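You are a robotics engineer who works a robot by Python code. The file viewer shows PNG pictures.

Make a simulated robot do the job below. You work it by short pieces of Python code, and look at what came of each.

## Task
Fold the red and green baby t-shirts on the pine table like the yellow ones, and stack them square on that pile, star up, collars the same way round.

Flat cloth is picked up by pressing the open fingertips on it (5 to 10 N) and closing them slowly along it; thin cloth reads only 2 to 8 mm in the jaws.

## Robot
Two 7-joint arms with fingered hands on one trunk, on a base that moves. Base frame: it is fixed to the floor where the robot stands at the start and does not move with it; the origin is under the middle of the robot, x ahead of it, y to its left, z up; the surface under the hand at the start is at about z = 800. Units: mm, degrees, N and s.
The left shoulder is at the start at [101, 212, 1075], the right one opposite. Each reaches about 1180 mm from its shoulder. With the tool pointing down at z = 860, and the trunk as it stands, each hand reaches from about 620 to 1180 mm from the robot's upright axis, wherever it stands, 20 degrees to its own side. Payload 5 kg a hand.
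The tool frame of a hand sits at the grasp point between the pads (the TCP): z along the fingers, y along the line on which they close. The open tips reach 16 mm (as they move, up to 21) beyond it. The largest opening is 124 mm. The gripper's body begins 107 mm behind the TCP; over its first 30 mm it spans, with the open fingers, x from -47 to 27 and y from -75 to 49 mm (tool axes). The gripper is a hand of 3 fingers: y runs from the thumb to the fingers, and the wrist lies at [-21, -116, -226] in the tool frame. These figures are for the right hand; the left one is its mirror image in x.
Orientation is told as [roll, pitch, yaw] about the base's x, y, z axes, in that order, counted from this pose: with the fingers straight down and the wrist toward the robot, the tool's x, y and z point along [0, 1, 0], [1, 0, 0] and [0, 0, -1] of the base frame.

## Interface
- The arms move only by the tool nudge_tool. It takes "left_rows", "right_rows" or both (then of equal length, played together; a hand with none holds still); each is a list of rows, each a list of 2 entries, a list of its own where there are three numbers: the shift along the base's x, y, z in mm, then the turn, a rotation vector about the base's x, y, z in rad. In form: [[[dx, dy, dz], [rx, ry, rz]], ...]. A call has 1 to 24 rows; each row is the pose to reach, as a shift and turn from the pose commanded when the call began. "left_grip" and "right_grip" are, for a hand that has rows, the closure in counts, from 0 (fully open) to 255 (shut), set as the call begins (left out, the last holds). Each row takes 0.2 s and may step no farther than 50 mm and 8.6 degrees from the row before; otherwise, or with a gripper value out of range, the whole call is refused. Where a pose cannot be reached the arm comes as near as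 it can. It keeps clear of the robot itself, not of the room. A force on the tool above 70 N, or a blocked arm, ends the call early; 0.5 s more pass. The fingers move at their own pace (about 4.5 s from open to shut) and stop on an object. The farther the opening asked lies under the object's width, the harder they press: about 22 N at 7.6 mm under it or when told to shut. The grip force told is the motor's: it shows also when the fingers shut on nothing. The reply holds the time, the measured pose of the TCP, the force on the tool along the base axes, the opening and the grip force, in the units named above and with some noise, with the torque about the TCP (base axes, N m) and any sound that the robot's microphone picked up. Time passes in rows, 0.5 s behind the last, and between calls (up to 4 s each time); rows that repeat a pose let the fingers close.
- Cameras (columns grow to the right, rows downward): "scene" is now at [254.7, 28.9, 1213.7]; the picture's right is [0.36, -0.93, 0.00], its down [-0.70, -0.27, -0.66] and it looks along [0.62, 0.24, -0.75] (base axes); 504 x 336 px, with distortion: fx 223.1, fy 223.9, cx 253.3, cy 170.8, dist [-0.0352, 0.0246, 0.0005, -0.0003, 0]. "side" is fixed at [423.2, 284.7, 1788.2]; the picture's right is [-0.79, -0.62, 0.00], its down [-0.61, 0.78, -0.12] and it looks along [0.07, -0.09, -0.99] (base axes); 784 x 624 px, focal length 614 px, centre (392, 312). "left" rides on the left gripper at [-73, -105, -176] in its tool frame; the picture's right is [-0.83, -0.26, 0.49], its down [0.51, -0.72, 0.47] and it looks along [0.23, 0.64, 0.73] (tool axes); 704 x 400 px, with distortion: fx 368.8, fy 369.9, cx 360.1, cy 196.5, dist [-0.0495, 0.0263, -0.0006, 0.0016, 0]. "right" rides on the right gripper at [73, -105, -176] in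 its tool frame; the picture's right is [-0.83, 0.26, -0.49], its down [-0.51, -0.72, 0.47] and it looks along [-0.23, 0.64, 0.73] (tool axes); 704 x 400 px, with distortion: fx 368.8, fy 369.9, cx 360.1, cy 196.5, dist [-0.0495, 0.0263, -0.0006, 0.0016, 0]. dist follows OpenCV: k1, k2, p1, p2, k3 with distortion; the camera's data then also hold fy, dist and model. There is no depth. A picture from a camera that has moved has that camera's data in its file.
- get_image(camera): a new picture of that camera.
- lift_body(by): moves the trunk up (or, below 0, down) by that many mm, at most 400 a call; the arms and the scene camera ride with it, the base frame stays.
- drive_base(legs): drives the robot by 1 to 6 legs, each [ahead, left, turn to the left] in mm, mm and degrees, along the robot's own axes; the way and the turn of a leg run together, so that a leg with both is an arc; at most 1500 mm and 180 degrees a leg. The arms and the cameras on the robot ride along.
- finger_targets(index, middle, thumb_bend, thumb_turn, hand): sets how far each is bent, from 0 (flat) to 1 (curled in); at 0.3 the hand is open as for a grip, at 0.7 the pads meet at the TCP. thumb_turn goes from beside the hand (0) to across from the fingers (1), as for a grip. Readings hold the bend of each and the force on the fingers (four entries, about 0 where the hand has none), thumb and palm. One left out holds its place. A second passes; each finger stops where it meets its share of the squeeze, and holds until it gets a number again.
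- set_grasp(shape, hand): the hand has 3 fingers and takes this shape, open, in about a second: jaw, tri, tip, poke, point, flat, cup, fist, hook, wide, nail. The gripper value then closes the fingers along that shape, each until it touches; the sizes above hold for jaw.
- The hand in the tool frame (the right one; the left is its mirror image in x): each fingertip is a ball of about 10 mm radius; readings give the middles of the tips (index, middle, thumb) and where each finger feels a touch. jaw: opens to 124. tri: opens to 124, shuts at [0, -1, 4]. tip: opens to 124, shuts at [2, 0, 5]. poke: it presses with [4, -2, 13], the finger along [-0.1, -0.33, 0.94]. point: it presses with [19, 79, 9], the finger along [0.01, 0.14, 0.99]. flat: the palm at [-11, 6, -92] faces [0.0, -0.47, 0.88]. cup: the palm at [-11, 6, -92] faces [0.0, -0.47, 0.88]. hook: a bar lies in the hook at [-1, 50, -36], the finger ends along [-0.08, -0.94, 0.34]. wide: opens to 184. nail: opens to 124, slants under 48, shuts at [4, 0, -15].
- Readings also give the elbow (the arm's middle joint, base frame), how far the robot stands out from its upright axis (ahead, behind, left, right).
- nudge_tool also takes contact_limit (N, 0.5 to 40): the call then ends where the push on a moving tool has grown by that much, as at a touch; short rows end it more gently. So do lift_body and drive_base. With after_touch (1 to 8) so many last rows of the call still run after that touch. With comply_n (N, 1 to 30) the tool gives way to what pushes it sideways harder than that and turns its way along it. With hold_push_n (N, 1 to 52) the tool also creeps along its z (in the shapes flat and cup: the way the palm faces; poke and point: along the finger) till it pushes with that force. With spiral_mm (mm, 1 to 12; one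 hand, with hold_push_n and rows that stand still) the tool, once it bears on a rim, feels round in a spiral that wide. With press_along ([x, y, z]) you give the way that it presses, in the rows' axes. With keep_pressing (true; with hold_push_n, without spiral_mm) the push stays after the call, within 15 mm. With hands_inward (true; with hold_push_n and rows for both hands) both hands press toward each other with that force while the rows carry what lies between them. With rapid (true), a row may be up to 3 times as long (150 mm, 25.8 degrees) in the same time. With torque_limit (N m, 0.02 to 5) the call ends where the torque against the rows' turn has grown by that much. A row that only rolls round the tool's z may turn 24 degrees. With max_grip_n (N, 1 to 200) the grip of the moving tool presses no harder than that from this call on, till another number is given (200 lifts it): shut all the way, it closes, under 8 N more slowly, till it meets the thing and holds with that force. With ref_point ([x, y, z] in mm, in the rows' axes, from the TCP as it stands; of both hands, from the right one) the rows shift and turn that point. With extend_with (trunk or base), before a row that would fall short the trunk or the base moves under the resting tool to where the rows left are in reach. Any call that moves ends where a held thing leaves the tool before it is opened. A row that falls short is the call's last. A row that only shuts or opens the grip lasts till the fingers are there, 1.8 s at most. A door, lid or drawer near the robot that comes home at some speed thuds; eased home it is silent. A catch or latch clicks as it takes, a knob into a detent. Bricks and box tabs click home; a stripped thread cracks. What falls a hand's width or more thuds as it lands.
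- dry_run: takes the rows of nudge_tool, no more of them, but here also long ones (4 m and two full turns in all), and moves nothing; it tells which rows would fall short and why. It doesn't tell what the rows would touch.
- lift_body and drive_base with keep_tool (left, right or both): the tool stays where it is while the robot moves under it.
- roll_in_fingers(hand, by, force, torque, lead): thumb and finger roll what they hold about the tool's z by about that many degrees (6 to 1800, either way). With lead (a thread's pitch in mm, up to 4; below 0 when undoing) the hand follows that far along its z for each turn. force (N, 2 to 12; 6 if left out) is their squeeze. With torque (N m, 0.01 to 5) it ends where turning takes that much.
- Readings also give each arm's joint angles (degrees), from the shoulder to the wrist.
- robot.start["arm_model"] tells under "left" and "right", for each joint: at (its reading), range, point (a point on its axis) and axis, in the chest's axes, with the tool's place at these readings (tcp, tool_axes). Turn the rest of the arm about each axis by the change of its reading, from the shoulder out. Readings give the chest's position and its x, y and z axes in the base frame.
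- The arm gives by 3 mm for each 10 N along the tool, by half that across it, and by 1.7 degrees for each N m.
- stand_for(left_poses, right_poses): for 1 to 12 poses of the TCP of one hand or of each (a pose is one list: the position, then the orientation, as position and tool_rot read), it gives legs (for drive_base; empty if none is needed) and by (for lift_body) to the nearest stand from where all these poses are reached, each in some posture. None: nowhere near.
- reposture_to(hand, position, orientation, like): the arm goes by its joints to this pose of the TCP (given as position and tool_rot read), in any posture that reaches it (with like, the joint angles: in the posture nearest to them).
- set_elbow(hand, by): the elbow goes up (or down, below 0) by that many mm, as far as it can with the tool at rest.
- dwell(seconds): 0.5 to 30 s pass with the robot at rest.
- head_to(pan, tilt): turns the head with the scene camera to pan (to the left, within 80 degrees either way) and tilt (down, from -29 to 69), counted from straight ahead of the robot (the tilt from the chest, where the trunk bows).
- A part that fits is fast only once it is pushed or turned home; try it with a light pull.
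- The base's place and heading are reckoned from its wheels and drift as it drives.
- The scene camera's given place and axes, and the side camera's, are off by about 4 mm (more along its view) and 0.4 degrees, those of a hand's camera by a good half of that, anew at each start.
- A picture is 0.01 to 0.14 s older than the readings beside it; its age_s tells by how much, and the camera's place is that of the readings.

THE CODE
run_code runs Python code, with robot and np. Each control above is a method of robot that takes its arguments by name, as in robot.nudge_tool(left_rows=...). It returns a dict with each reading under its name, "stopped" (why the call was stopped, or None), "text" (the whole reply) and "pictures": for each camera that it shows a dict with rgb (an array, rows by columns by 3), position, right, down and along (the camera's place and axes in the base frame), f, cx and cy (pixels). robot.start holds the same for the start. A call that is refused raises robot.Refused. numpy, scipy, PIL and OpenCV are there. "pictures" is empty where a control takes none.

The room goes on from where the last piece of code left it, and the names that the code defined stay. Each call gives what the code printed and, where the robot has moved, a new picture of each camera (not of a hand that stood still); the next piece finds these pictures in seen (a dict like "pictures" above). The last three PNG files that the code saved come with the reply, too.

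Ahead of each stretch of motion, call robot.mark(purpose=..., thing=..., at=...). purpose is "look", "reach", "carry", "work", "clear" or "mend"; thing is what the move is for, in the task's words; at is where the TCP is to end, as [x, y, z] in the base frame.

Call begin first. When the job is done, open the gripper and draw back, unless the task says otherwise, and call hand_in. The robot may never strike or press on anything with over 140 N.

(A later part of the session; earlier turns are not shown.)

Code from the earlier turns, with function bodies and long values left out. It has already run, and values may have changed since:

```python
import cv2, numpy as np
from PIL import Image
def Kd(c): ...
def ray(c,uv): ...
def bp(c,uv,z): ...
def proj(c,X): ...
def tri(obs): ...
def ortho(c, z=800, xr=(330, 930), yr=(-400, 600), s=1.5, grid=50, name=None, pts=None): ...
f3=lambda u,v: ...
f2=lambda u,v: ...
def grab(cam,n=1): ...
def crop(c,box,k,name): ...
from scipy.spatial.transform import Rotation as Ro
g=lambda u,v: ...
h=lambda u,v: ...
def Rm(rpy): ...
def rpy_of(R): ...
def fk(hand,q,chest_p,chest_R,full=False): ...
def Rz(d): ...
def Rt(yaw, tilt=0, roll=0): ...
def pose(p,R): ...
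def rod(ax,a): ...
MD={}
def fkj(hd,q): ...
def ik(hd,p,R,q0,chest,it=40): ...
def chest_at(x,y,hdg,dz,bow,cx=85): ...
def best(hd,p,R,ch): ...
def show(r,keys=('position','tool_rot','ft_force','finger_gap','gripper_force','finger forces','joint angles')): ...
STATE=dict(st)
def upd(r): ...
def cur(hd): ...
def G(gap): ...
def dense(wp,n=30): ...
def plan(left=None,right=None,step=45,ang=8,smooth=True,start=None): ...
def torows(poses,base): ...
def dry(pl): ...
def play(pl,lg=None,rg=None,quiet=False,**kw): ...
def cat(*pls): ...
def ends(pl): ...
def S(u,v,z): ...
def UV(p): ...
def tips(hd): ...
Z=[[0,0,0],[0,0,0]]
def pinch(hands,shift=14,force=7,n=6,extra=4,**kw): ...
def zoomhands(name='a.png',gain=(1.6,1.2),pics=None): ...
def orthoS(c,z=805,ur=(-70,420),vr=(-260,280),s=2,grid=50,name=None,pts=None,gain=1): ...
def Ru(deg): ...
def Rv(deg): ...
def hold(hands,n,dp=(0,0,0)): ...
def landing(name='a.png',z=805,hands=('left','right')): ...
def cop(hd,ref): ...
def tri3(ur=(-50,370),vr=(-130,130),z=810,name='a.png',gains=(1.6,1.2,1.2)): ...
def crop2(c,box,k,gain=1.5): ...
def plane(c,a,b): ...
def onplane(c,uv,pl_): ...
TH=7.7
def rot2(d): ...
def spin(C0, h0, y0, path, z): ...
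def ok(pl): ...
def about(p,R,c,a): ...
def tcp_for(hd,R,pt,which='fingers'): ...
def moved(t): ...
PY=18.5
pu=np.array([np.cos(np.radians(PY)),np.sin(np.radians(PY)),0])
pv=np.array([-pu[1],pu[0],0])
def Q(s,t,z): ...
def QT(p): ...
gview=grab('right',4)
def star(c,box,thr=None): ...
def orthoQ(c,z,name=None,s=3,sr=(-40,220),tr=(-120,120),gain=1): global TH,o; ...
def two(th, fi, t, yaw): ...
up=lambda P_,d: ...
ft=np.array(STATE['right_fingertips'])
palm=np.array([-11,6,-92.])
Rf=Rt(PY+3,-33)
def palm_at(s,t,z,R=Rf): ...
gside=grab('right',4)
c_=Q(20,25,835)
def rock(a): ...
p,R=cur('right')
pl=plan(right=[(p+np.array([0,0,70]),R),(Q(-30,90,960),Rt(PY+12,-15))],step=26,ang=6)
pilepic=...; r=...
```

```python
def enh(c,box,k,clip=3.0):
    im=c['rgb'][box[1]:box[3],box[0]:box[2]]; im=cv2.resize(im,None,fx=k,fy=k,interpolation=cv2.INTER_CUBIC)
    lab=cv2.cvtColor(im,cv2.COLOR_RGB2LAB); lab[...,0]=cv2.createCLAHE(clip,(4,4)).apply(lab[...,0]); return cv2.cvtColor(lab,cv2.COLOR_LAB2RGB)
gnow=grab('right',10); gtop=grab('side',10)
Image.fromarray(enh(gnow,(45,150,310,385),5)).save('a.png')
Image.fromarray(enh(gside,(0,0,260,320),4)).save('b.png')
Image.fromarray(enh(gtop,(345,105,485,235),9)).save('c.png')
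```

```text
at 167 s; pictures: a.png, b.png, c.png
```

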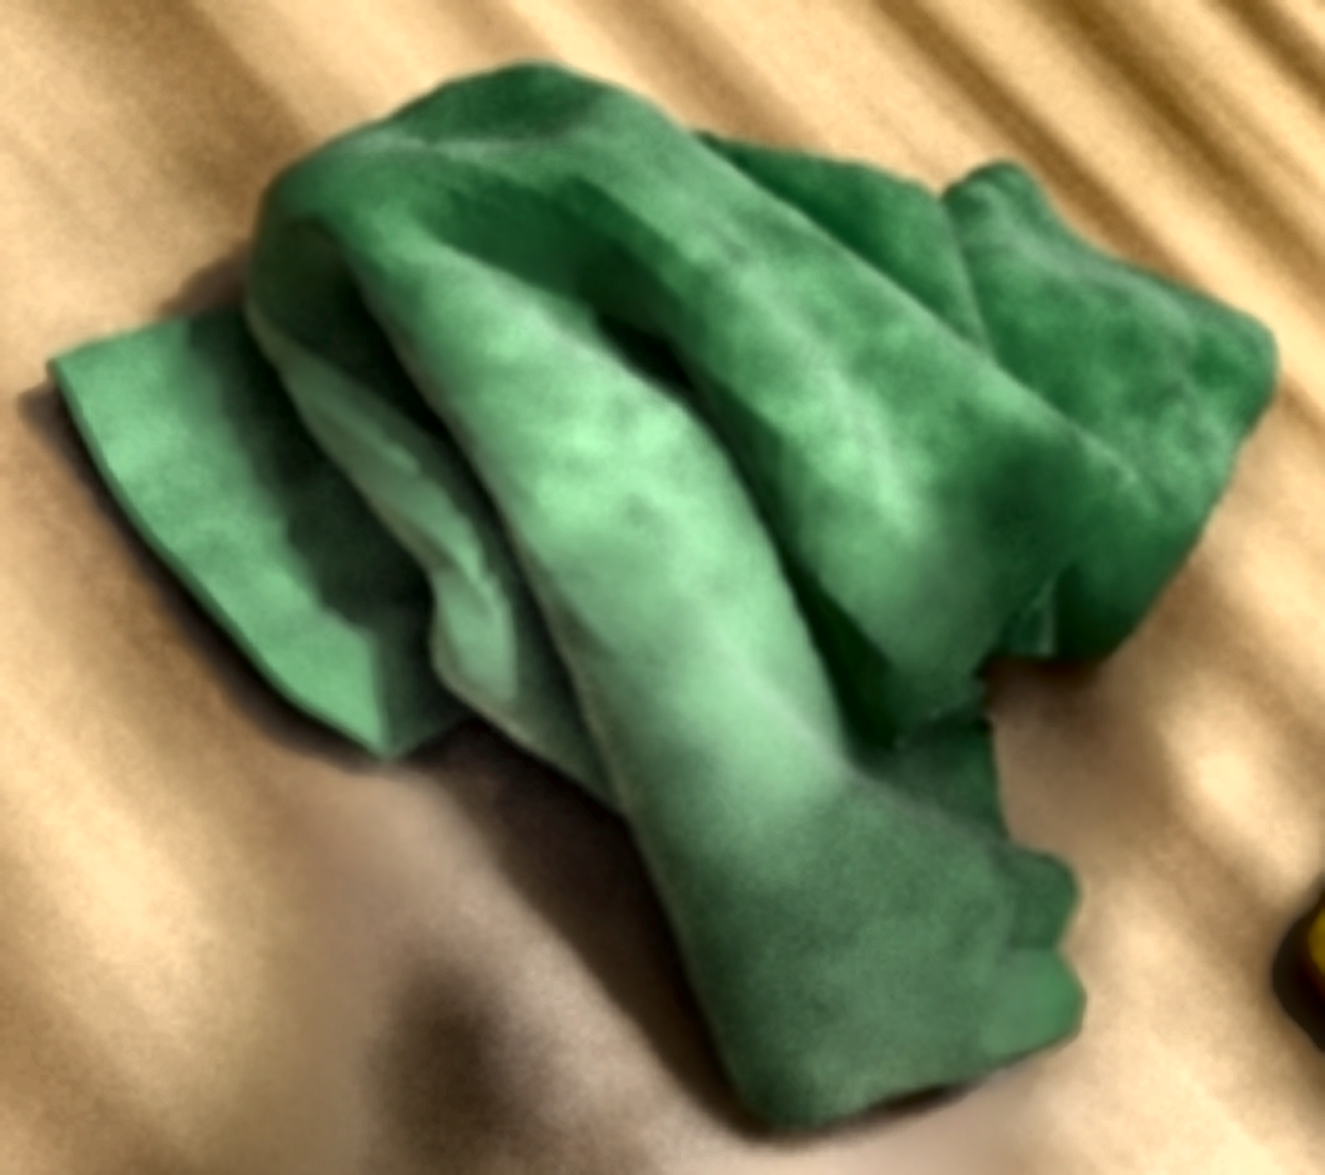

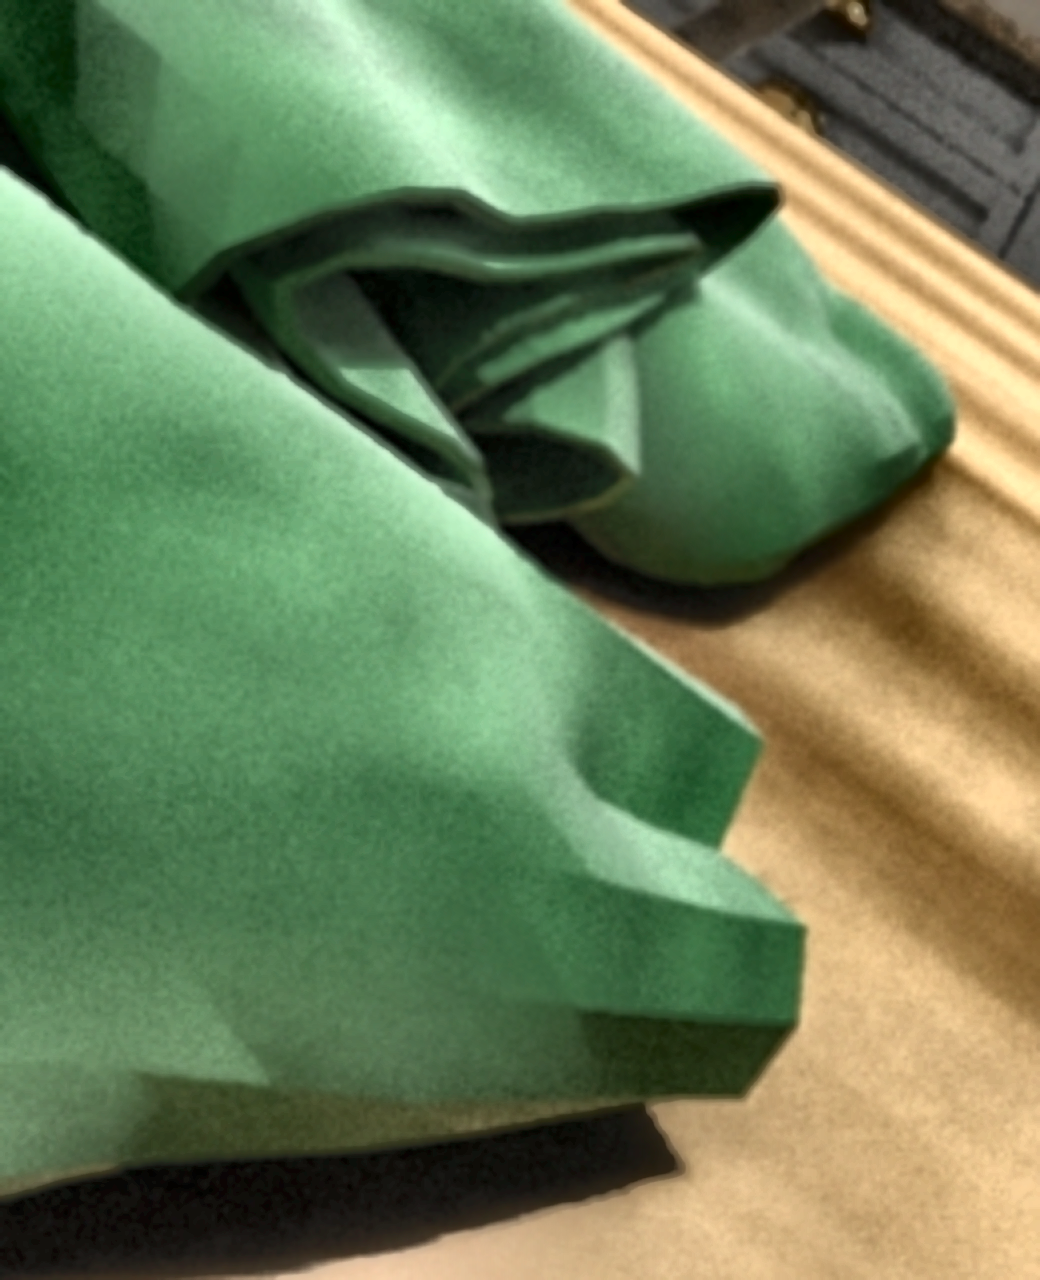

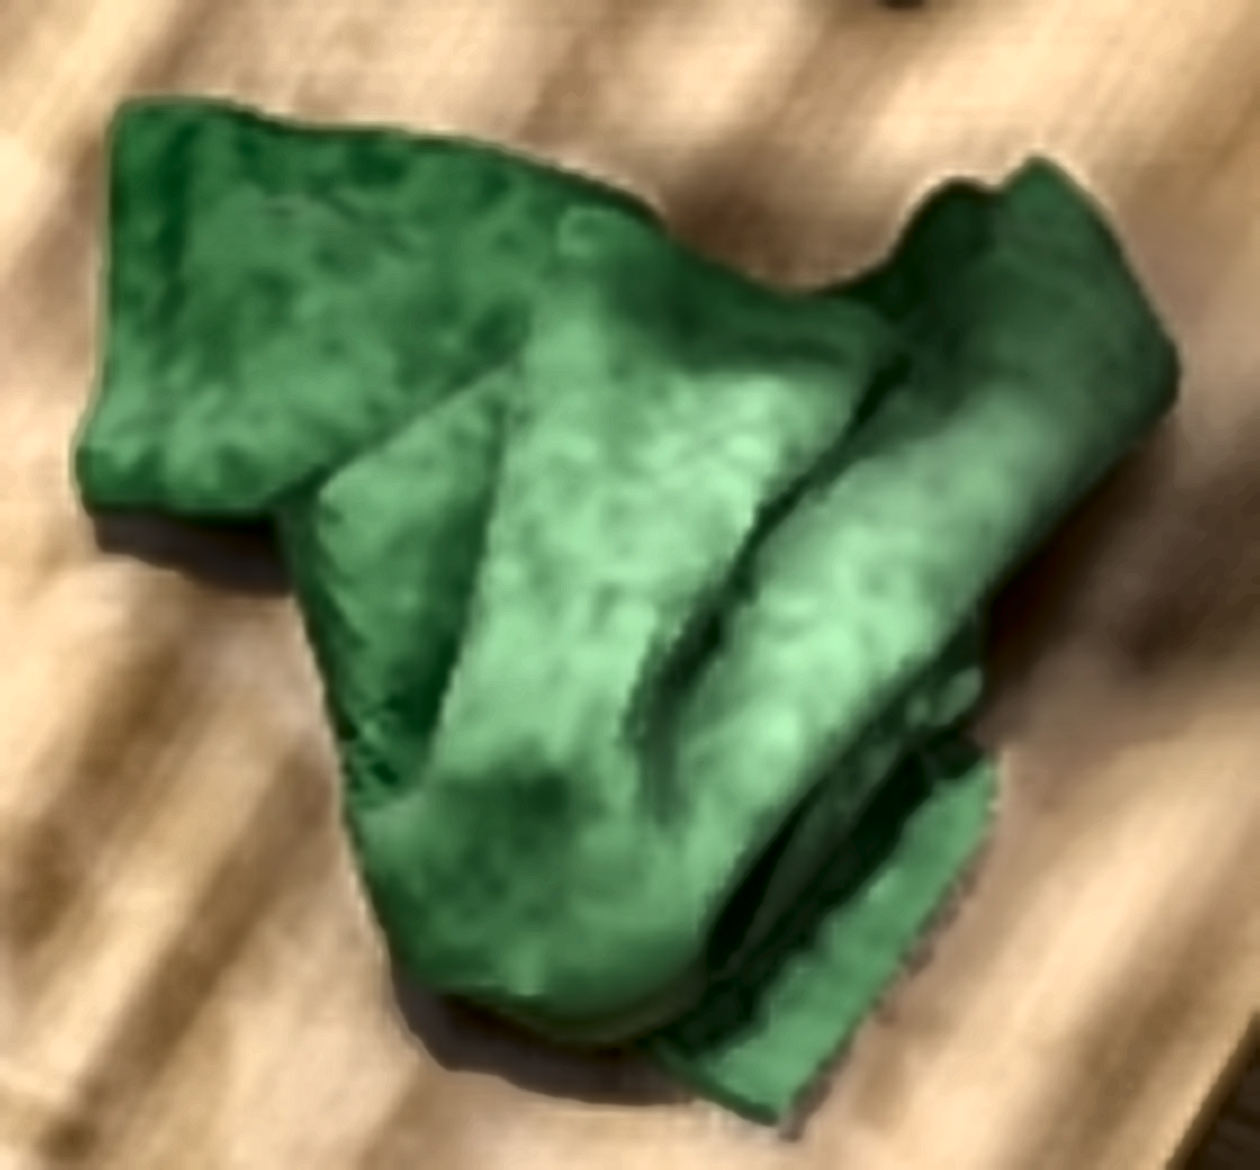

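```python
Image.fromarray(np.hstack([ortho(gtop,818,(510,770),(-170,80),3,20),ortho(gnow,818,(510,770),(-170,80),3,20)])).save('a.png')
fa=lambda u,v:(45+(u+.5)/5-.5,150+(v+.5)/5-.5); fb=lambda u,v:((u+.5)/4-.5,(v+.5)/4-.5); fc=lambda u,v:(345+(u+.5)/9-.5,105+(v+.5)/9-.5)
print('prong A',tri([(gnow,fa(1080,985)),(gside,fb(803,930))]))
print('prong B',tri([(gnow,fa(1072,875)),(gside,fb(762,740))]))
print('band corner',tri([(gview,(975/5,90+485/5)),(gside,fb(780,190))]))
print('low loop',tri([(gnow,fa(1050,650)),(gside,fb(637,475))]))
```

```text
prong A (array([ 599.5, -125.6,  814.9]), array([0.2, 0.2]))
prong B (array([ 609.2, -110.8,  817. ]), array([0.3, 0.3]))
band corner (array([654.2, -57.9, 838.6]), array([0.6, 0.6]))
low loop (array([633.4, -73.8, 815.1]), array([0.3, 0.3]))
at 167 s; pictures: a.png
```

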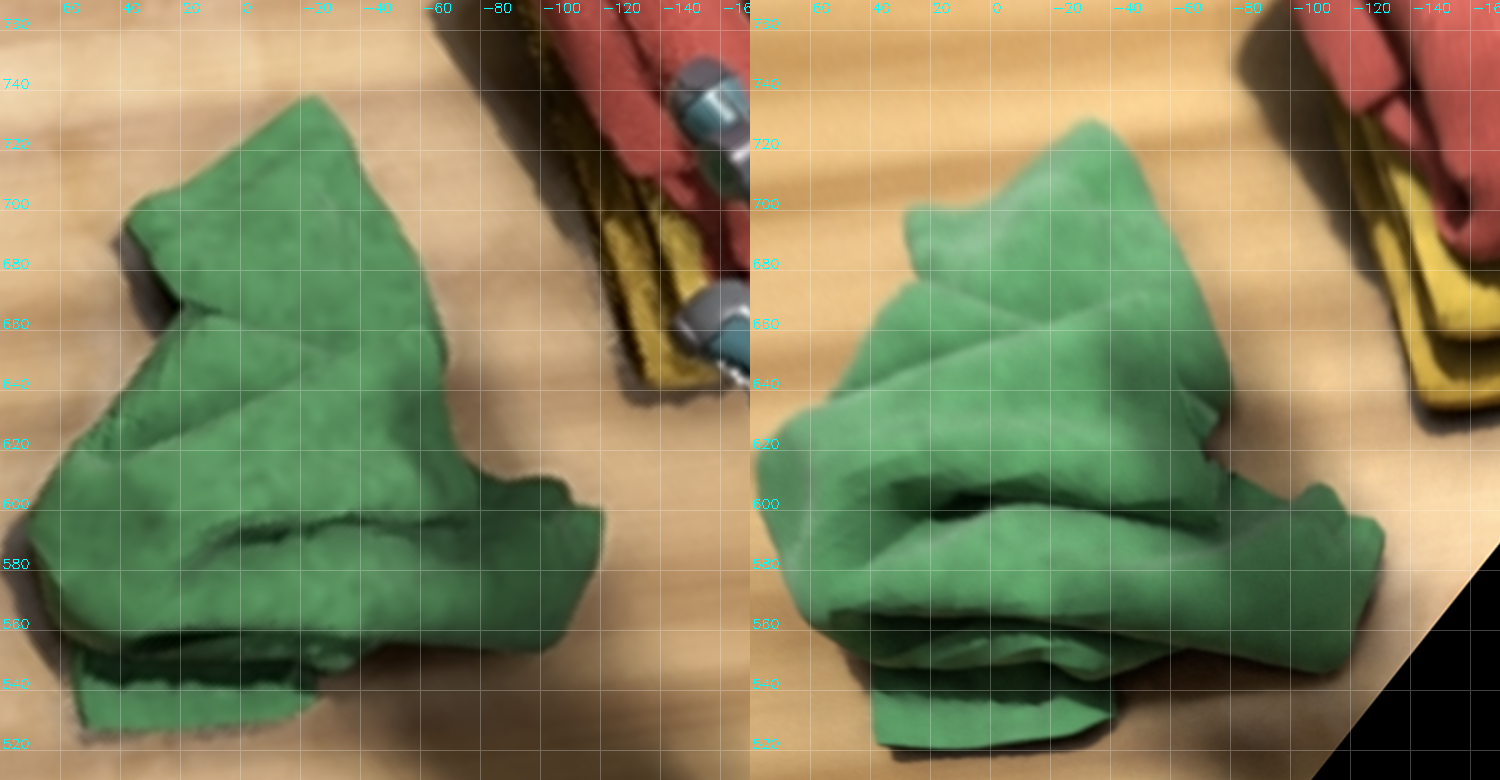

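```python
robot.mark(purpose='reach',thing='green t-shirt, far sleeve',at=[695,-30,820])
r=upd(robot.set_grasp(shape='jaw',hand='right'))
gy=116; gd=np.array([np.cos(np.radians(gy)),np.sin(np.radians(gy)),0])
edge=np.array([706.,-46,0]); tcpG=edge+gd*19
Rg=Rt(gy)
pl=plan(right=[(np.array([660,-70,955.]),Rt(75,-3)),(tcpG+[0,0,900],Rg),(tcpG+[0,0,848],Rg)],step=24,ang=7)
if ok(pl):
    r=play(pl,rg=G(32)); print(STATE['right_elbow'],tips('right').round(0))
    landing(hands=('right',),z=803)
```

```text
dry: every row is in reach
right fingertips at the last pose, as now bent (base frame): [[658.0, 33.0, 844.0], [680.0, 44.0, 842.0], [715.0, -91.0, 843.0]]
t 172.2 stopped None
  left position=[575.0, 462.0, 958.8] tool_rot=[-0.2, 0.2, -52.3] ft_force=[-0.5, 0.2, -0.1] finger_gap=58.1 gripper_force=0.0 finger forces=[0.0, 0.0, 0.0, 0.1, 0.1, 0.0] joint angles=[111.1, 58.0, -113.3, 114.5, 86.5, -34.2, -4.7]
  right position=[699.0, -29.1, 847.5] tool_rot=[0.2, 0.1, 116.0] ft_force=[0.0, -0.2, 0.2] finger_gap=32.8 gripper_force=0.0 finger forces=[0.1, 0.0, 0.1, 0.1, 0.1, 0.0] joint angles=[-58.4, 142.7, 23.3, 75.3, -6.0, 55.4, 52.8]
[473.0, -205.9, 1391.9] [[680. -10. 842.]
 [702.   0. 843.]
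 [711. -53. 845.]]
right [[211.0, -332.0], [234.0, -325.0], [237.0, -379.0]] [842. 843. 845.]
at 172 s; pictures: scene, right, side, a.png
```

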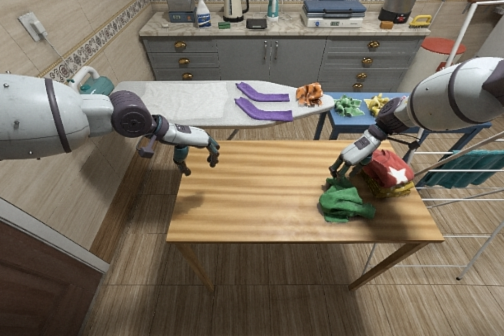

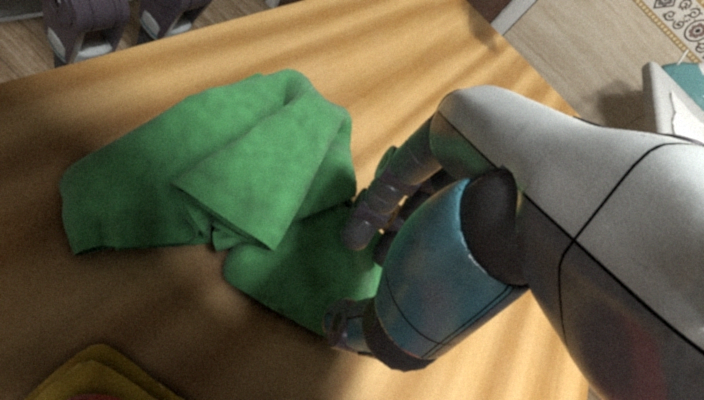

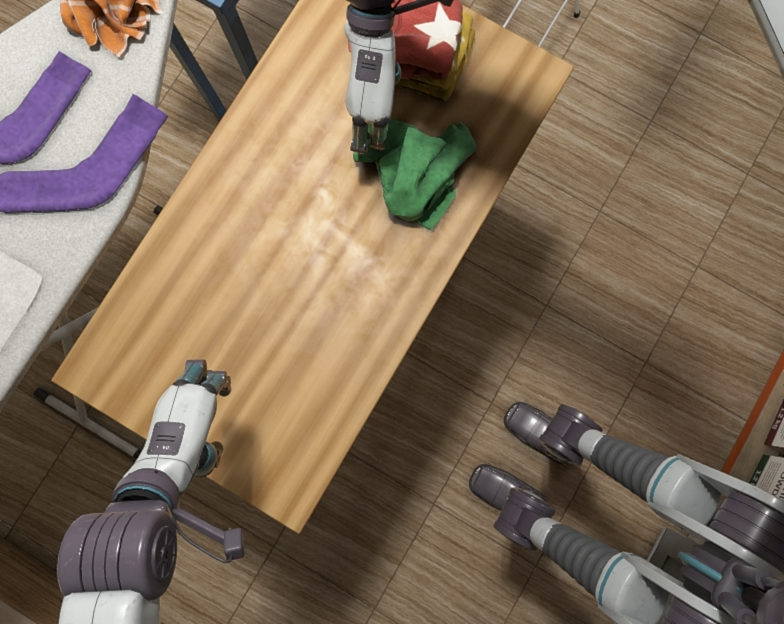

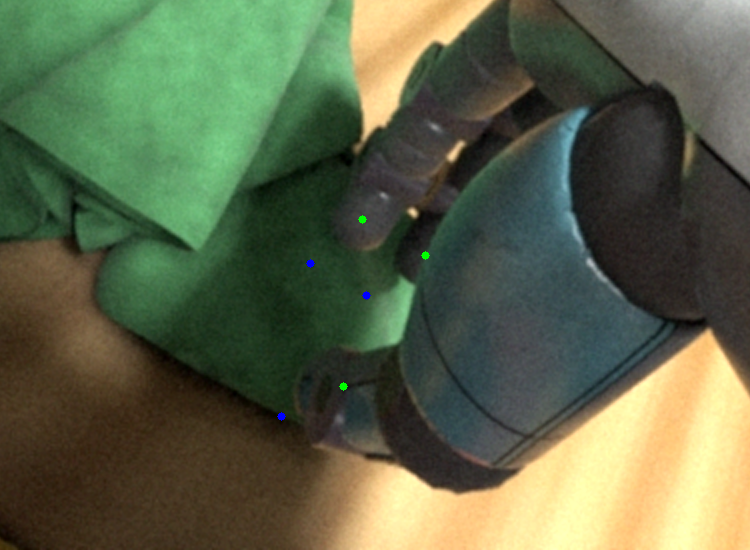

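```python
p,R=cur('right')
test=[(p+[0,0,-30],R),(p+[-20,40,150],Rt(100)),(S(130,-170,1220),Rt(TH+30)),(S(0,-170,1180),Rt(TH+10)),(S(130,-190,980),Rt(TH,25)),(S(270,-190,845),Rt(TH,45))]
for k in (2,3,4,6): dry(plan(right=test[:k]))
print(STATE['right_joint angles'])
ch=(np.array(STATE['chest position']),np.array(STATE['chest axes']).T)
q,e,m,ps=ik('right',p,R,[100,40,-100,75,120,-50,-80],ch,60); print(q.round(0),e,m,ps[3].round(0))
```

```text
dry: every row is in reach
right fingertips at the last pose, as now bent (base frame): [[665.0, 35.0, 993.0], [689.0, 38.0, 993.0], [683.0, -16.0, 995.0]]
dry: right hand would fall short: row 12, 13 (row 12: joint 2, 7 at its end (1 is at the shoulder); short by 9.0 mm and 2.0 degrees; another posture of the arm reaches the last pose; with extend_with the robot looks for a place from which the rows are in reach)
right fingertips at the last pose, as now bent (base frame): [[592.0, 163.0, 1215.0], [606.0, 143.0, 1215.0], [555.0, 123.0, 1217.0]]
dry: right hand would fall short: row 12, 13, 14, 15, 16 (row 12: joint 2, 7 at its end (1 is at the shoulder); short by 10.0 mm and 3.0 degrees; the last pose is in reach with the trunk moved by -200.0 mm; with extend_with the robot looks for a place from which the rows are in reach)
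right fingertips at the last pose, as now bent (base frame): [[470.0, 139.0, 1175.0], [476.0, 115.0, 1175.0], [422.0, 114.0, 1177.0]]
dry: right hand would fall short: row 12, 13, 14, 15, 16, 17, 18, 19, 20, 21, 22, 23, 24 (row 12: joint 2, 7 at its end (1 is at the shoulder); short by 17.0 mm and 5.0 degrees; another posture of the arm reaches the last pose; with extend_with the robot looks for a place from which the rows are in reach)
right fingertips at the last pose, as now bent (base frame): [[732.0, 149.0, 823.0], [734.0, 126.0, 824.0], [697.0, 136.0, 862.0]]
[-58.4, 142.7, 23.3, 75.3, -6.0, 55.4, 52.8]
[ 70.  51. -62.  75. 106. -83. -93.] 6.729326490705017e-16 32.17496442740588 [ 368. -295. 1147.]
at 172 s; pictures: scene, side
```

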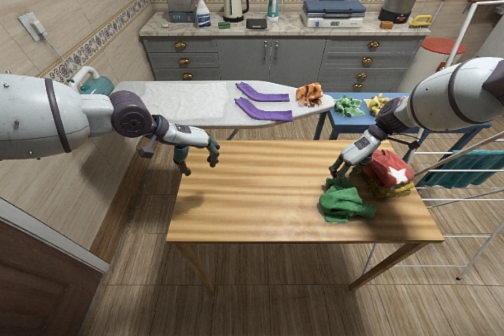

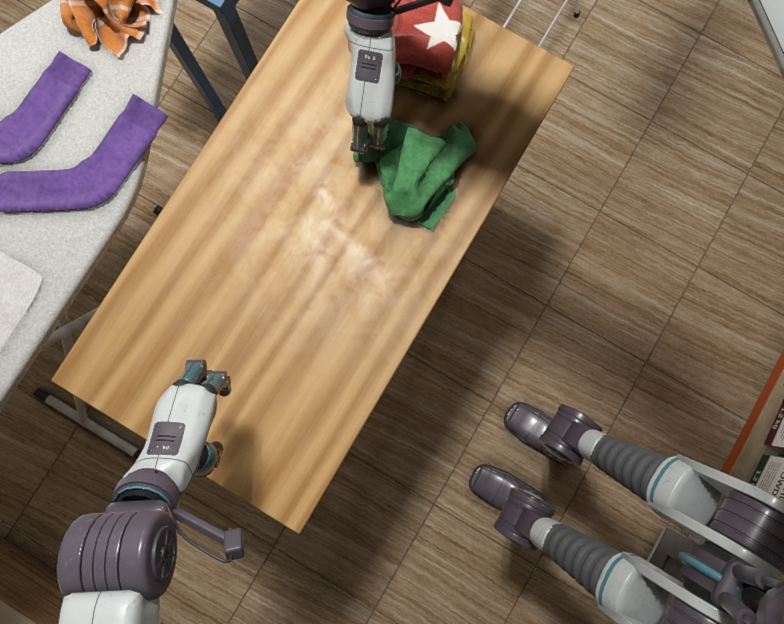

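```python
def track(hd,q,poses,ch):
    for p_,R_ in poses:
        q,e,m,ps=ik(hd,p_,R_,q,ch,6)
    return q,e,m
def jpath(hd,q0,q1,ch,n=9):
    for t in np.linspace(0,1,n):
        q=np.array(q0)*(1-t)+np.array(q1)*t; T,A,J,ps=fkj(hd,q); T=ch[0]+ch[1]@T; ps=ch[0]+ps@ch[1].T
        print(round(t,2),'tcp',T.round(0),'z-axis',(ch[1]@A)[:,2].round(2),'elbow',ps[3].round(0),'wrist',ps[5].round(0))
mid=(S(190,-170,1050),Rt(95))
pl=plan(right=[(p+[-10,30,120],Rt(110)),mid]); dry(pl)
qm,e,m=track('right',STATE['right_joint angles'],pl['right'],ch); print(qm.round(0),e,m)
for tgt in [(S(190,-60,1230),Rt(TH+45,-30)),(S(190,-100,1200),Rt(TH+80,-30))]:
    q1,e,m,ps=ik('right',*tgt,[70,50,-60,100,70,-70,0],ch,60); print(q1.round(0),e,m); jpath('right',qm,q1,ch)
```

```text
dry: every row is in reach
right fingertips at the last pose, as now bent (base frame): [[625.0, 173.0, 1045.0], [649.0, 174.0, 1045.0], [639.0, 121.0, 1047.0]]
[-32. 147.  21. 105.   1.  33.  83.] 0.030485381294037227 0.0
[ 78.  54. -49. 129.  58. -51.  28.] 9.46457172430842e-16 14.844228594498816
0.0 tcp [ 639.  142. 1051.] z-axis [-0.    0.01 -1.  ] elbow [ 415. -185. 1571.] wrist [ 668.   25. 1274.]
0.12 tcp [ 703.   40. 1134.] z-axis [ 0.26  0.09 -0.96] elbow [ 325. -278. 1591.] wrist [ 641.  -98. 1338.]
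0.25 tcp [ 731.  -56. 1193.] z-axis [ 0.46  0.11 -0.88] elbow [ 238. -356. 1564.] wrist [ 595. -189. 1361.]
0.38 tcp [ 734. -124. 1215.] z-axis [ 0.57  0.11 -0.81] elbow [ 173. -414. 1499.] wrist [ 552. -240. 1349.]
0.5 tcp [ 731. -141. 1207.] z-axis [ 0.61  0.13 -0.78] elbow [ 144. -445. 1411.] wrist [ 528. -244. 1320.]
0.62 tcp [ 729.  -99. 1188.] z-axis [ 0.58  0.2  -0.79] elbow [ 157. -450. 1318.] wrist [ 525. -205. 1295.]
0.75 tcp [ 7.210e+02 -1.000e+00  1.182e+03] z-axis [ 0.51  0.31 -0.8 ] elbow [ 208. -427. 1242.] wrist [ 532. -130. 1293.]
0.88 tcp [ 690.  128. 1199.] z-axis [ 0.41  0.39 -0.83] elbow [ 287. -380. 1199.] wrist [ 533.  -32. 1319.]
1.0 tcp [ 622.  257. 1230.] z-axis [ 0.3   0.4  -0.87] elbow [ 376. -313. 1200.] wrist [ 510.   74. 1367.]
[ 63.  43. -27. 110. 104. -68. -34.] 1.0158426364560072e-15 33.87499720893723
0.0 tcp [ 639.  142. 1051.] z-axis [-0.    0.01 -1.  ] elbow [ 415. -185. 1571.] wrist [ 668.   25. 1274.]
0.12 tcp [ 738.   44. 1148.] z-axis [ 0.35  0.13 -0.93] elbow [ 330. -285. 1578.] wrist [ 655. -101. 1340.]
0.25 tcp [ 788.  -81. 1219.] z-axis [ 0.58  0.07 -0.81] elbow [ 247. -366. 1541.] wrist [ 620. -203. 1366.]
0.38 tcp [ 794. -191. 1234.] z-axis [ 0.65 -0.04 -0.76] elbow [ 185. -422. 1467.] wrist [ 586. -270. 1356.]
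0.5 tcp [ 780. -239. 1195.] z-axis [ 0.59 -0.06 -0.8 ] elbow [ 155. -449. 1369.] wrist [ 568. -295. 1323.]
0.62 tcp [ 765. -200. 1138.] z-axis [ 0.47  0.05 -0.88] elbow [ 164. -444. 1265.] wrist [ 573. -275. 1287.]
0.75 tcp [ 747.  -83. 1109.] z-axis [ 0.33  0.23 -0.92] elbow [ 211. -408. 1176.] wrist [ 598. -213. 1269.]
0.88 tcp [ 707.   72. 1133.] z-axis [ 0.17  0.4  -0.9 ] elbow [ 286. -344. 1117.] wrist [ 627. -116. 1284.]
1.0 tcp [ 628.  217. 1200.] z-axis [ 0.02  0.5  -0.87] elbow [ 373. -258. 1100.] wrist [ 641.    3. 1337.]
at 172 s; pictures: scene, side
```

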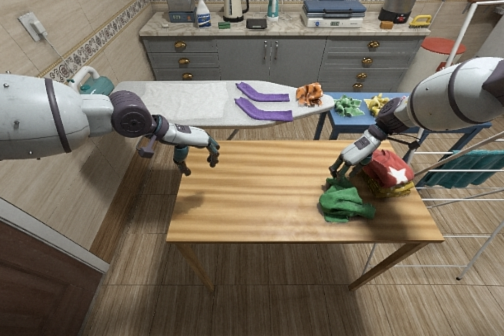

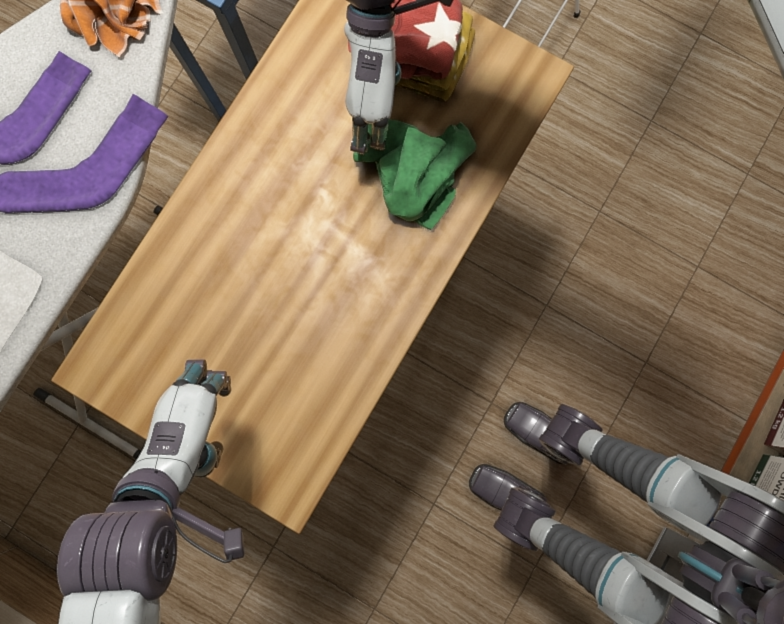

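```python
mid=(S(190,-170,1030),Rt(100))
pl=plan(right=[(p+[-10,30,110],Rt(112)),mid],step=40)
tgt=(np.array([680.,60,980]),Rt(112))
q1,e,m,ps=ik('right',*tgt,[70,51,-62,75,106,-83,-93],ch,60); print(q1.round(0),e,m)
qm,e,m=track('right',STATE['right_joint angles'],pl['right'],ch); jpath('right',qm,q1,ch)
```

```text
[ 79.  53. -64.  90. 109. -81. -73.] 6.200221900710583e-16 33.88637049567377
0.0 tcp [ 639.  141. 1031.] z-axis [-0.    0.01 -1.  ] elbow [ 427. -182. 1554.] wrist [ 678.   27. 1254.]
0.12 tcp [ 771.  -10. 1133.] z-axis [ 0.43  0.02 -0.9 ] elbow [ 336. -278. 1579.] wrist [ 674. -133. 1333.]
0.25 tcp [ 821. -203. 1204.] z-axis [ 0.65 -0.19 -0.74] elbow [ 245. -358. 1556.] wrist [ 633. -270. 1363.]
0.38 tcp [ 798. -371. 1195.] z-axis [ 0.59 -0.43 -0.68] elbow [ 176. -416. 1491.] wrist [ 588. -364. 1339.]
0.5 tcp [ 751. -447. 1107.] z-axis [ 0.4  -0.51 -0.76] elbow [ 145. -447. 1401.] wrist [ 568. -403. 1278.]
0.62 tcp [ 721. -404.  995.] z-axis [ 0.2  -0.43 -0.88] elbow [ 158. -449. 1306.] wrist [ 585. -382. 1209.]
0.75 tcp [ 713. -270.  924.] z-axis [ 0.08 -0.28 -0.96] elbow [ 212. -423. 1229.] wrist [ 634. -305. 1164.]
0.88 tcp [705. -98. 923.] z-axis [ 0.02 -0.13 -0.99] elbow [ 295. -372. 1189.] wrist [ 696. -185. 1161.]
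1.0 tcp [680.  60. 980.] z-axis [-0. -0. -1.] elbow [ 386. -301. 1195.] wrist [ 743.  -39. 1205.]
at 172 s; pictures: none, as the robot has not moved
```

```python
from scipy.optimize import minimize
poleB=(np.array([880,-387,700.]),np.array([630,-413,1310.])); poleA=(np.array([923,-382,713.]),np.array([1140,-360,1290.]))
def segd(p,a,b):
    t=np.clip((p-a)@(b-a)/((b-a)@(b-a)),0,1); return np.linalg.norm(p-a-t*(b-a))
def body(hd,q,ch):
    T,A,J,ps=fkj(hd,q); T=ch[0]+ch[1]@T; ps=ch[0]+ps@ch[1].T
    return T,[ps[3],(ps[3]+ps[5])/2,ps[5],(ps[5]+T)/2,T]
def rackgap(pts): return min(segd(p_,*poleB) for p_ in pts)
rg_=MD['right'][5]
def evalseg(qa,qb,n=9):
    Ts=[];g=1e9
    for t in np.linspace(0,1,n):
        T,pts=body('right',qa*(1-t)+qb*t,ch); Ts.append(T); g=min(g,rackgap(pts))
    Ts=np.array(Ts); dev=max(segd(T,Ts[0],Ts[-1]) for T in Ts)
    return Ts,dev,g
q0=np.array(STATE['right_joint angles'])
pl=plan(right=[(p+[-15,25,110],Rt(110))],step=40)
qm,e,m=track('right',q0,pl['right'],ch)
tgt=(np.array([690.,0,960]),Rt(112))
q1,e,m,ps=ik('right',*tgt,[70,51,-62,75,106,-83,-93],ch,60)
def cost(x):
    qs=[qm,x[:7],x[7:],q1]; c=0
    for qa,qb in zip(qs[:-1],qs[1:]):
        Ts,dev,g=evalseg(qa,qb,6)
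        c+=np.linalg.norm(np.diff(Ts,axis=0),axis=1).sum()*0.5+max(0,dev-80)*3+max(0,330-g)*5+np.maximum(0,955-Ts[:,2]).sum()*5+np.maximum(0,Ts[:,1]-200).sum()*3+np.linalg.norm(qb-qa)*1.0
    return c
x0=np.r_[[5,110,-15,120,20,0,50],[50,70,-45,110,70,-45,-10]].astype(float)
res=minimize(cost,x0,method='L-BFGS-B',bounds=[(a+8,b-8) for a,b in rg_]*2,options=dict(maxiter=60,eps=1e-2))
qs=[qm,res.x[:7],res.x[7:],q1]
for qa,qb in zip(qs[:-1],qs[1:]):
    Ts,dev,g=evalseg(qa,qb); print(qb.round(0),Ts[[0,4,-1]].round(0).tolist(),round(dev),round(g),Ts[:,2].min().round())
```

```text
[ -8. 128.   0. 134.  25. -14.  41.] [[684.0, -4.0, 958.0], [673.0, 12.0, 1024.0], [593.0, -12.0, 1070.0]] 38 251 958.0
[ 35.  83. -22. 135.  60. -40. -12.] [[593.0, -12.0, 1070.0], [612.0, -79.0, 1105.0], [605.0, -4.0, 1104.0]] 74 330 1070.0
[ 77.  55. -63.  86. 110. -83. -80.] [[605.0, -4.0, 1104.0], [663.0, -49.0, 985.0], [690.0, 0.0, 960.0]] 50 229 955.0
at 172 s; pictures: none, as the robot has not moved
```

```python
robot.mark(purpose='mend',thing='right arm posture, for the green t-shirt',at=[690,0,960])
if ok(pl):
    r=play(pl,quiet=True); print(STATE['right_joint angles'],qm.round(0))
    for qb in qs[1:]:
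        T,A,J,ps=fkj('right',qb); T=ch[0]+ch[1]@T; A=ch[1]@A
        r=upd(robot.reposture_to(hand='right',position=[float(x) for x in T],orientation=[float(x) for x in rpy_of(A)],like=[float(x) for x in qb]))
        print(r['t'],r['stopped'],STATE['right_position'],STATE['right_joint angles'],STATE['right_elbow'])
        if r['stopped'] or np.abs(np.array(STATE['right_joint angles'])-qb).max()>35: print('differs'); break
```

```text
dry: every row is in reach
right fingertips at the last pose, as now bent (base frame): [[666.0, 17.0, 953.0], [689.0, 24.0, 953.0], [693.0, -30.0, 955.0]]
[-45.5, 137.9, 24.0, 87.5, -12.1, 52.5, 67.3] [-44. 141.  19.  87.  -5.  52.  63.]
176.8 None [593.3, -12.6, 1069.5] [-8.1, 127.0, 0.6, 133.4, 26.1, -14.3, 39.5] [259.0, -339.0, 1575.1]
180.0 None [605.0, -3.5, 1104.0] [34.7, 82.7, -21.0, 134.8, 60.1, -40.2, -12.3] [171.1, -443.2, 1268.9]
183.2 None [689.9, 0.0, 960.7] [79.0, 55.9, -65.5, 85.8, 111.1, -82.1, -80.4] [368.9, -319.9, 1200.9]
at 183 s; pictures: scene, right, side
```

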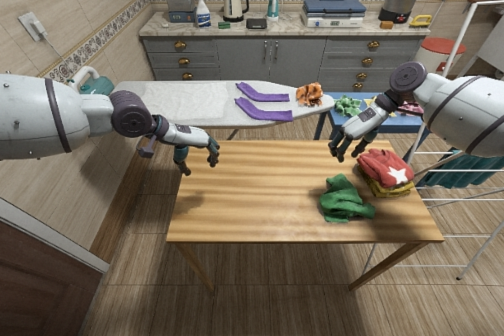

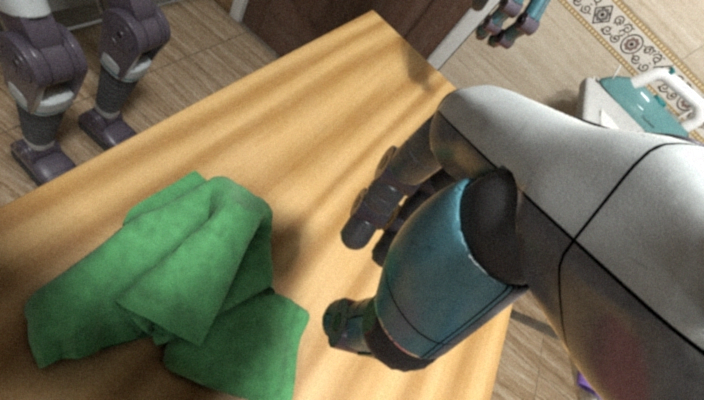

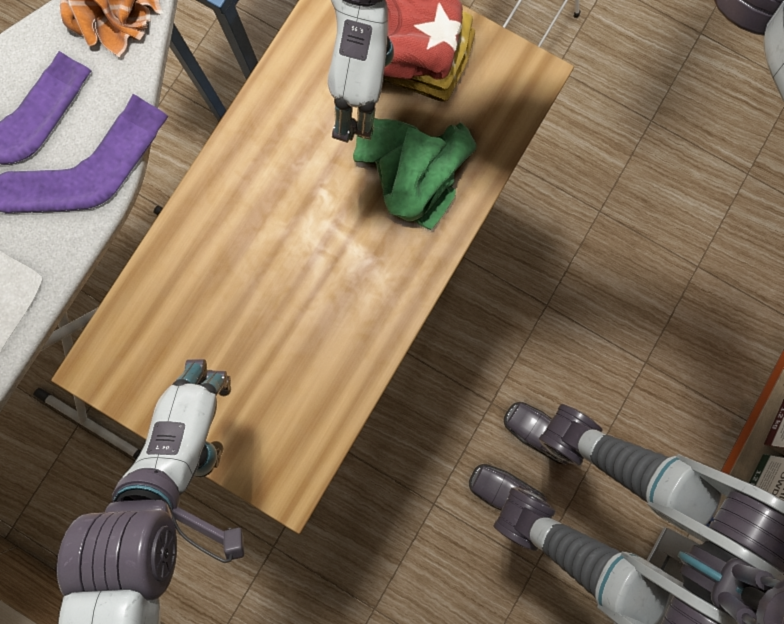

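```python
robot.mark(purpose='reach',thing='green t-shirt, far sleeve',at=[698,-32,817])
pG=np.array([699.,-33,0])
pl=plan(right=[(pG+[0,0,880],Rt(116,-1)),(pG+[0,0,824],Rt(116,-2))],step=22)
if ok(pl):
    r=play(pl,quiet=True); ref=dict(STATE); landing(hands=('right',),z=803,name='b.png')
    r=upd(robot.nudge_tool(right_rows=[Z]*5,hold_push_n=8)); show(r); print(cop('right',ref))
    robot.mark(purpose='work',thing='green t-shirt, pinch the sleeve',at=[693,-20,816])
    r=pinch(['right'],shift=12,force=8,n=6,extra=3); print(STATE['right_fingertips'])
    Image.fromarray(crop2(grab('right',3),(180,130,460,400),4,1.6)).save('a.png')
```

```text
dry: every row is in reach
right fingertips at the last pose, as now bent (base frame): [[680.0, -13.0, 819.0], [702.0, -4.0, 819.0], [711.0, -57.0, 819.0]]
right [[211.0, -336.0], [233.0, -328.0], [236.0, -383.0]] [819. 820. 820.]
t 186.7 stopped None
  left position=[574.1, 462.0, 958.6] tool_rot=[-0.2, 0.1, -52.3] ft_force=[-0.3, 0.3, -0.1] finger_gap=58.1 gripper_force=0.0 finger forces=[0.1, 0.1, 0.0, 0.0, 0.0, 0.0] joint angles=[111.0, 57.9, -113.3, 114.5, 86.5, -34.2, -4.7]
  right position=[697.9, -32.7, 819.6] tool_rot=[-0.2, -2.4, 116.2] ft_force=[-0.7, -1.0, 7.8] finger_gap=32.1 gripper_force=0.1 finger forces=[0.1, 0.1, 0.1, 0.0, 0.1, 0.1] joint angles=[71.0, 50.8, -66.4, 71.4, 110.7, -80.7, -98.4]
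(array([-0.7, -0.8,  6.7]), array([ 8., 24.,  1.]))
t 189.2 stopped None
  left position=[574.2, 462.2, 959.0] tool_rot=[-0.2, 0.1, -52.3] ft_force=[-0.2, -0.1, -0.2] finger_gap=58.1 gripper_force=0.0 finger forces=[0.0, 0.1, 0.0, 0.1, 0.1, 0.1] joint angles=[111.1, 58.0, -113.2, 114.5, 86.5, -34.2, -4.7]
  right position=[693.8, -20.3, 820.6] tool_rot=[-0.3, -2.3, 116.2] ft_force=[1.0, 1.8, 8.1] finger_gap=0.0 gripper_force=22.1 finger forces=[0.0, 0.0, 0.0, 0.1, 0.1, 0.1] joint angles=[70.7, 50.7, -66.3, 73.1, 110.2, -79.8, -96.9]
[[9.7, 8.6, 5.0], [-15.4, 1.5, 4.7], [0.8, -9.9, 4.4]]
at 189 s; pictures: scene, right, side, b.png, a.png
```

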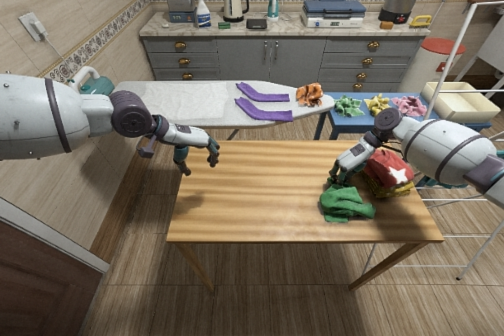

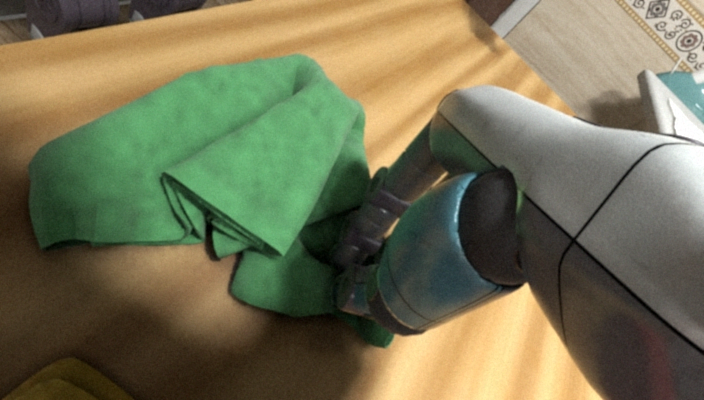

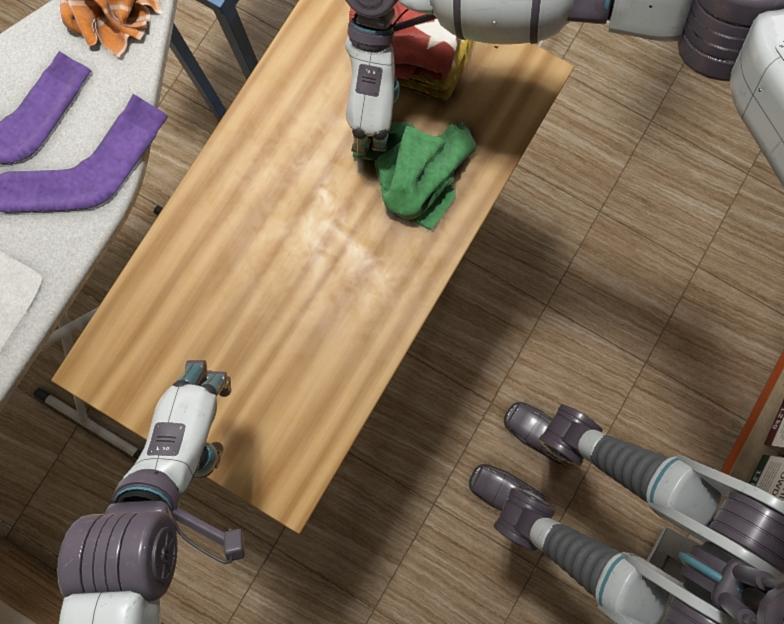

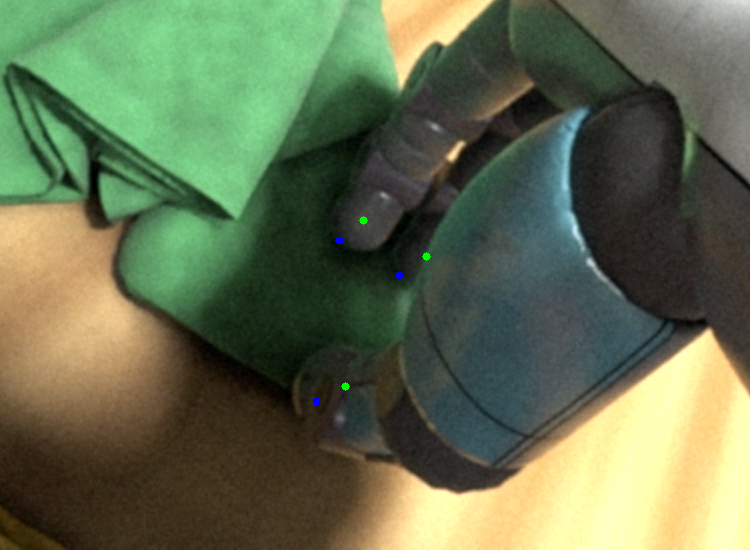

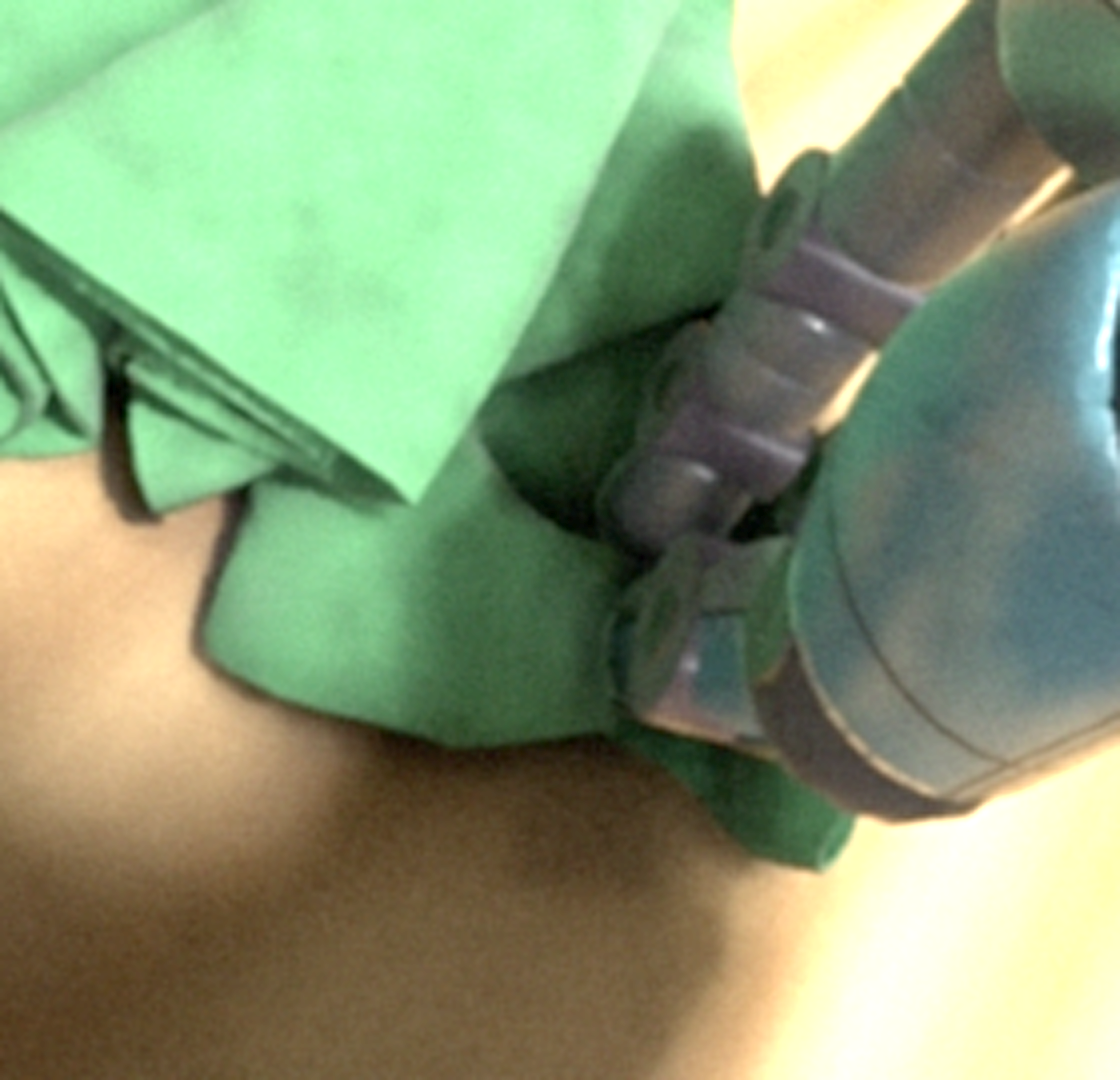

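```python
Rw=[(np.array([685,25,900.]),Rt(110,-2)),(S(215,-170,1060),Rt(75,-12)),(S(210,-90,1240),Rt(40,-35))]
pL,RL_=cur('left')
Lw=[(pL,RL_),(S(175,175,975),Rt(TH-72,-25)),(S(180,195,990),Rt(TH-85,-50))]
pl=plan(left=Lw,right=Rw,step=36,ang=7)
if ok(pl):
    robot.mark(purpose='work',thing='green t-shirt, lift and open out',at=Rw[-1][0].tolist())
    r=play(pl); print(STATE['right_fingertips'])
```

```text
dry: every row is in reach
left fingertips at the last pose, as now bent (base frame): [[577.0, 478.0, 1016.0], [600.0, 483.0, 1016.0], [573.0, 530.0, 956.0]]
right fingertips at the last pose, as now bent (base frame): [[647.0, 242.0, 1236.0], [659.0, 218.0, 1232.0], [641.0, 225.0, 1227.0]]
t 193.4 stopped None
  left position=[578.5, 508.6, 989.7] tool_rot=[0.3, -49.7, -77.3] ft_force=[-0.8, -0.3, 0.5] finger_gap=57.6 gripper_force=0.1 finger forces=[0.0, 0.0, 0.1, 0.0, 0.1, 0.0] joint angles=[55.0, 59.8, -52.7, 92.0, 157.5, -58.9, -98.9]
  right position=[646.4, 228.0, 1235.6] tool_rot=[0.3, -34.6, 39.7] ft_force=[0.0, -0.1, -0.6] finger_gap=0.0 gripper_force=22.0 finger forces=[0.0, 0.2, 0.1, 0.1, 0.0, 0.0] joint angles=[78.1, 57.2, -52.3, 132.4, 40.4, -52.5, 46.2]
[[9.7, 8.6, 5.0], [-15.5, 1.4, 4.1], [0.8, -9.9, 4.4]]
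at 193 s; pictures: scene, right, left, side
```

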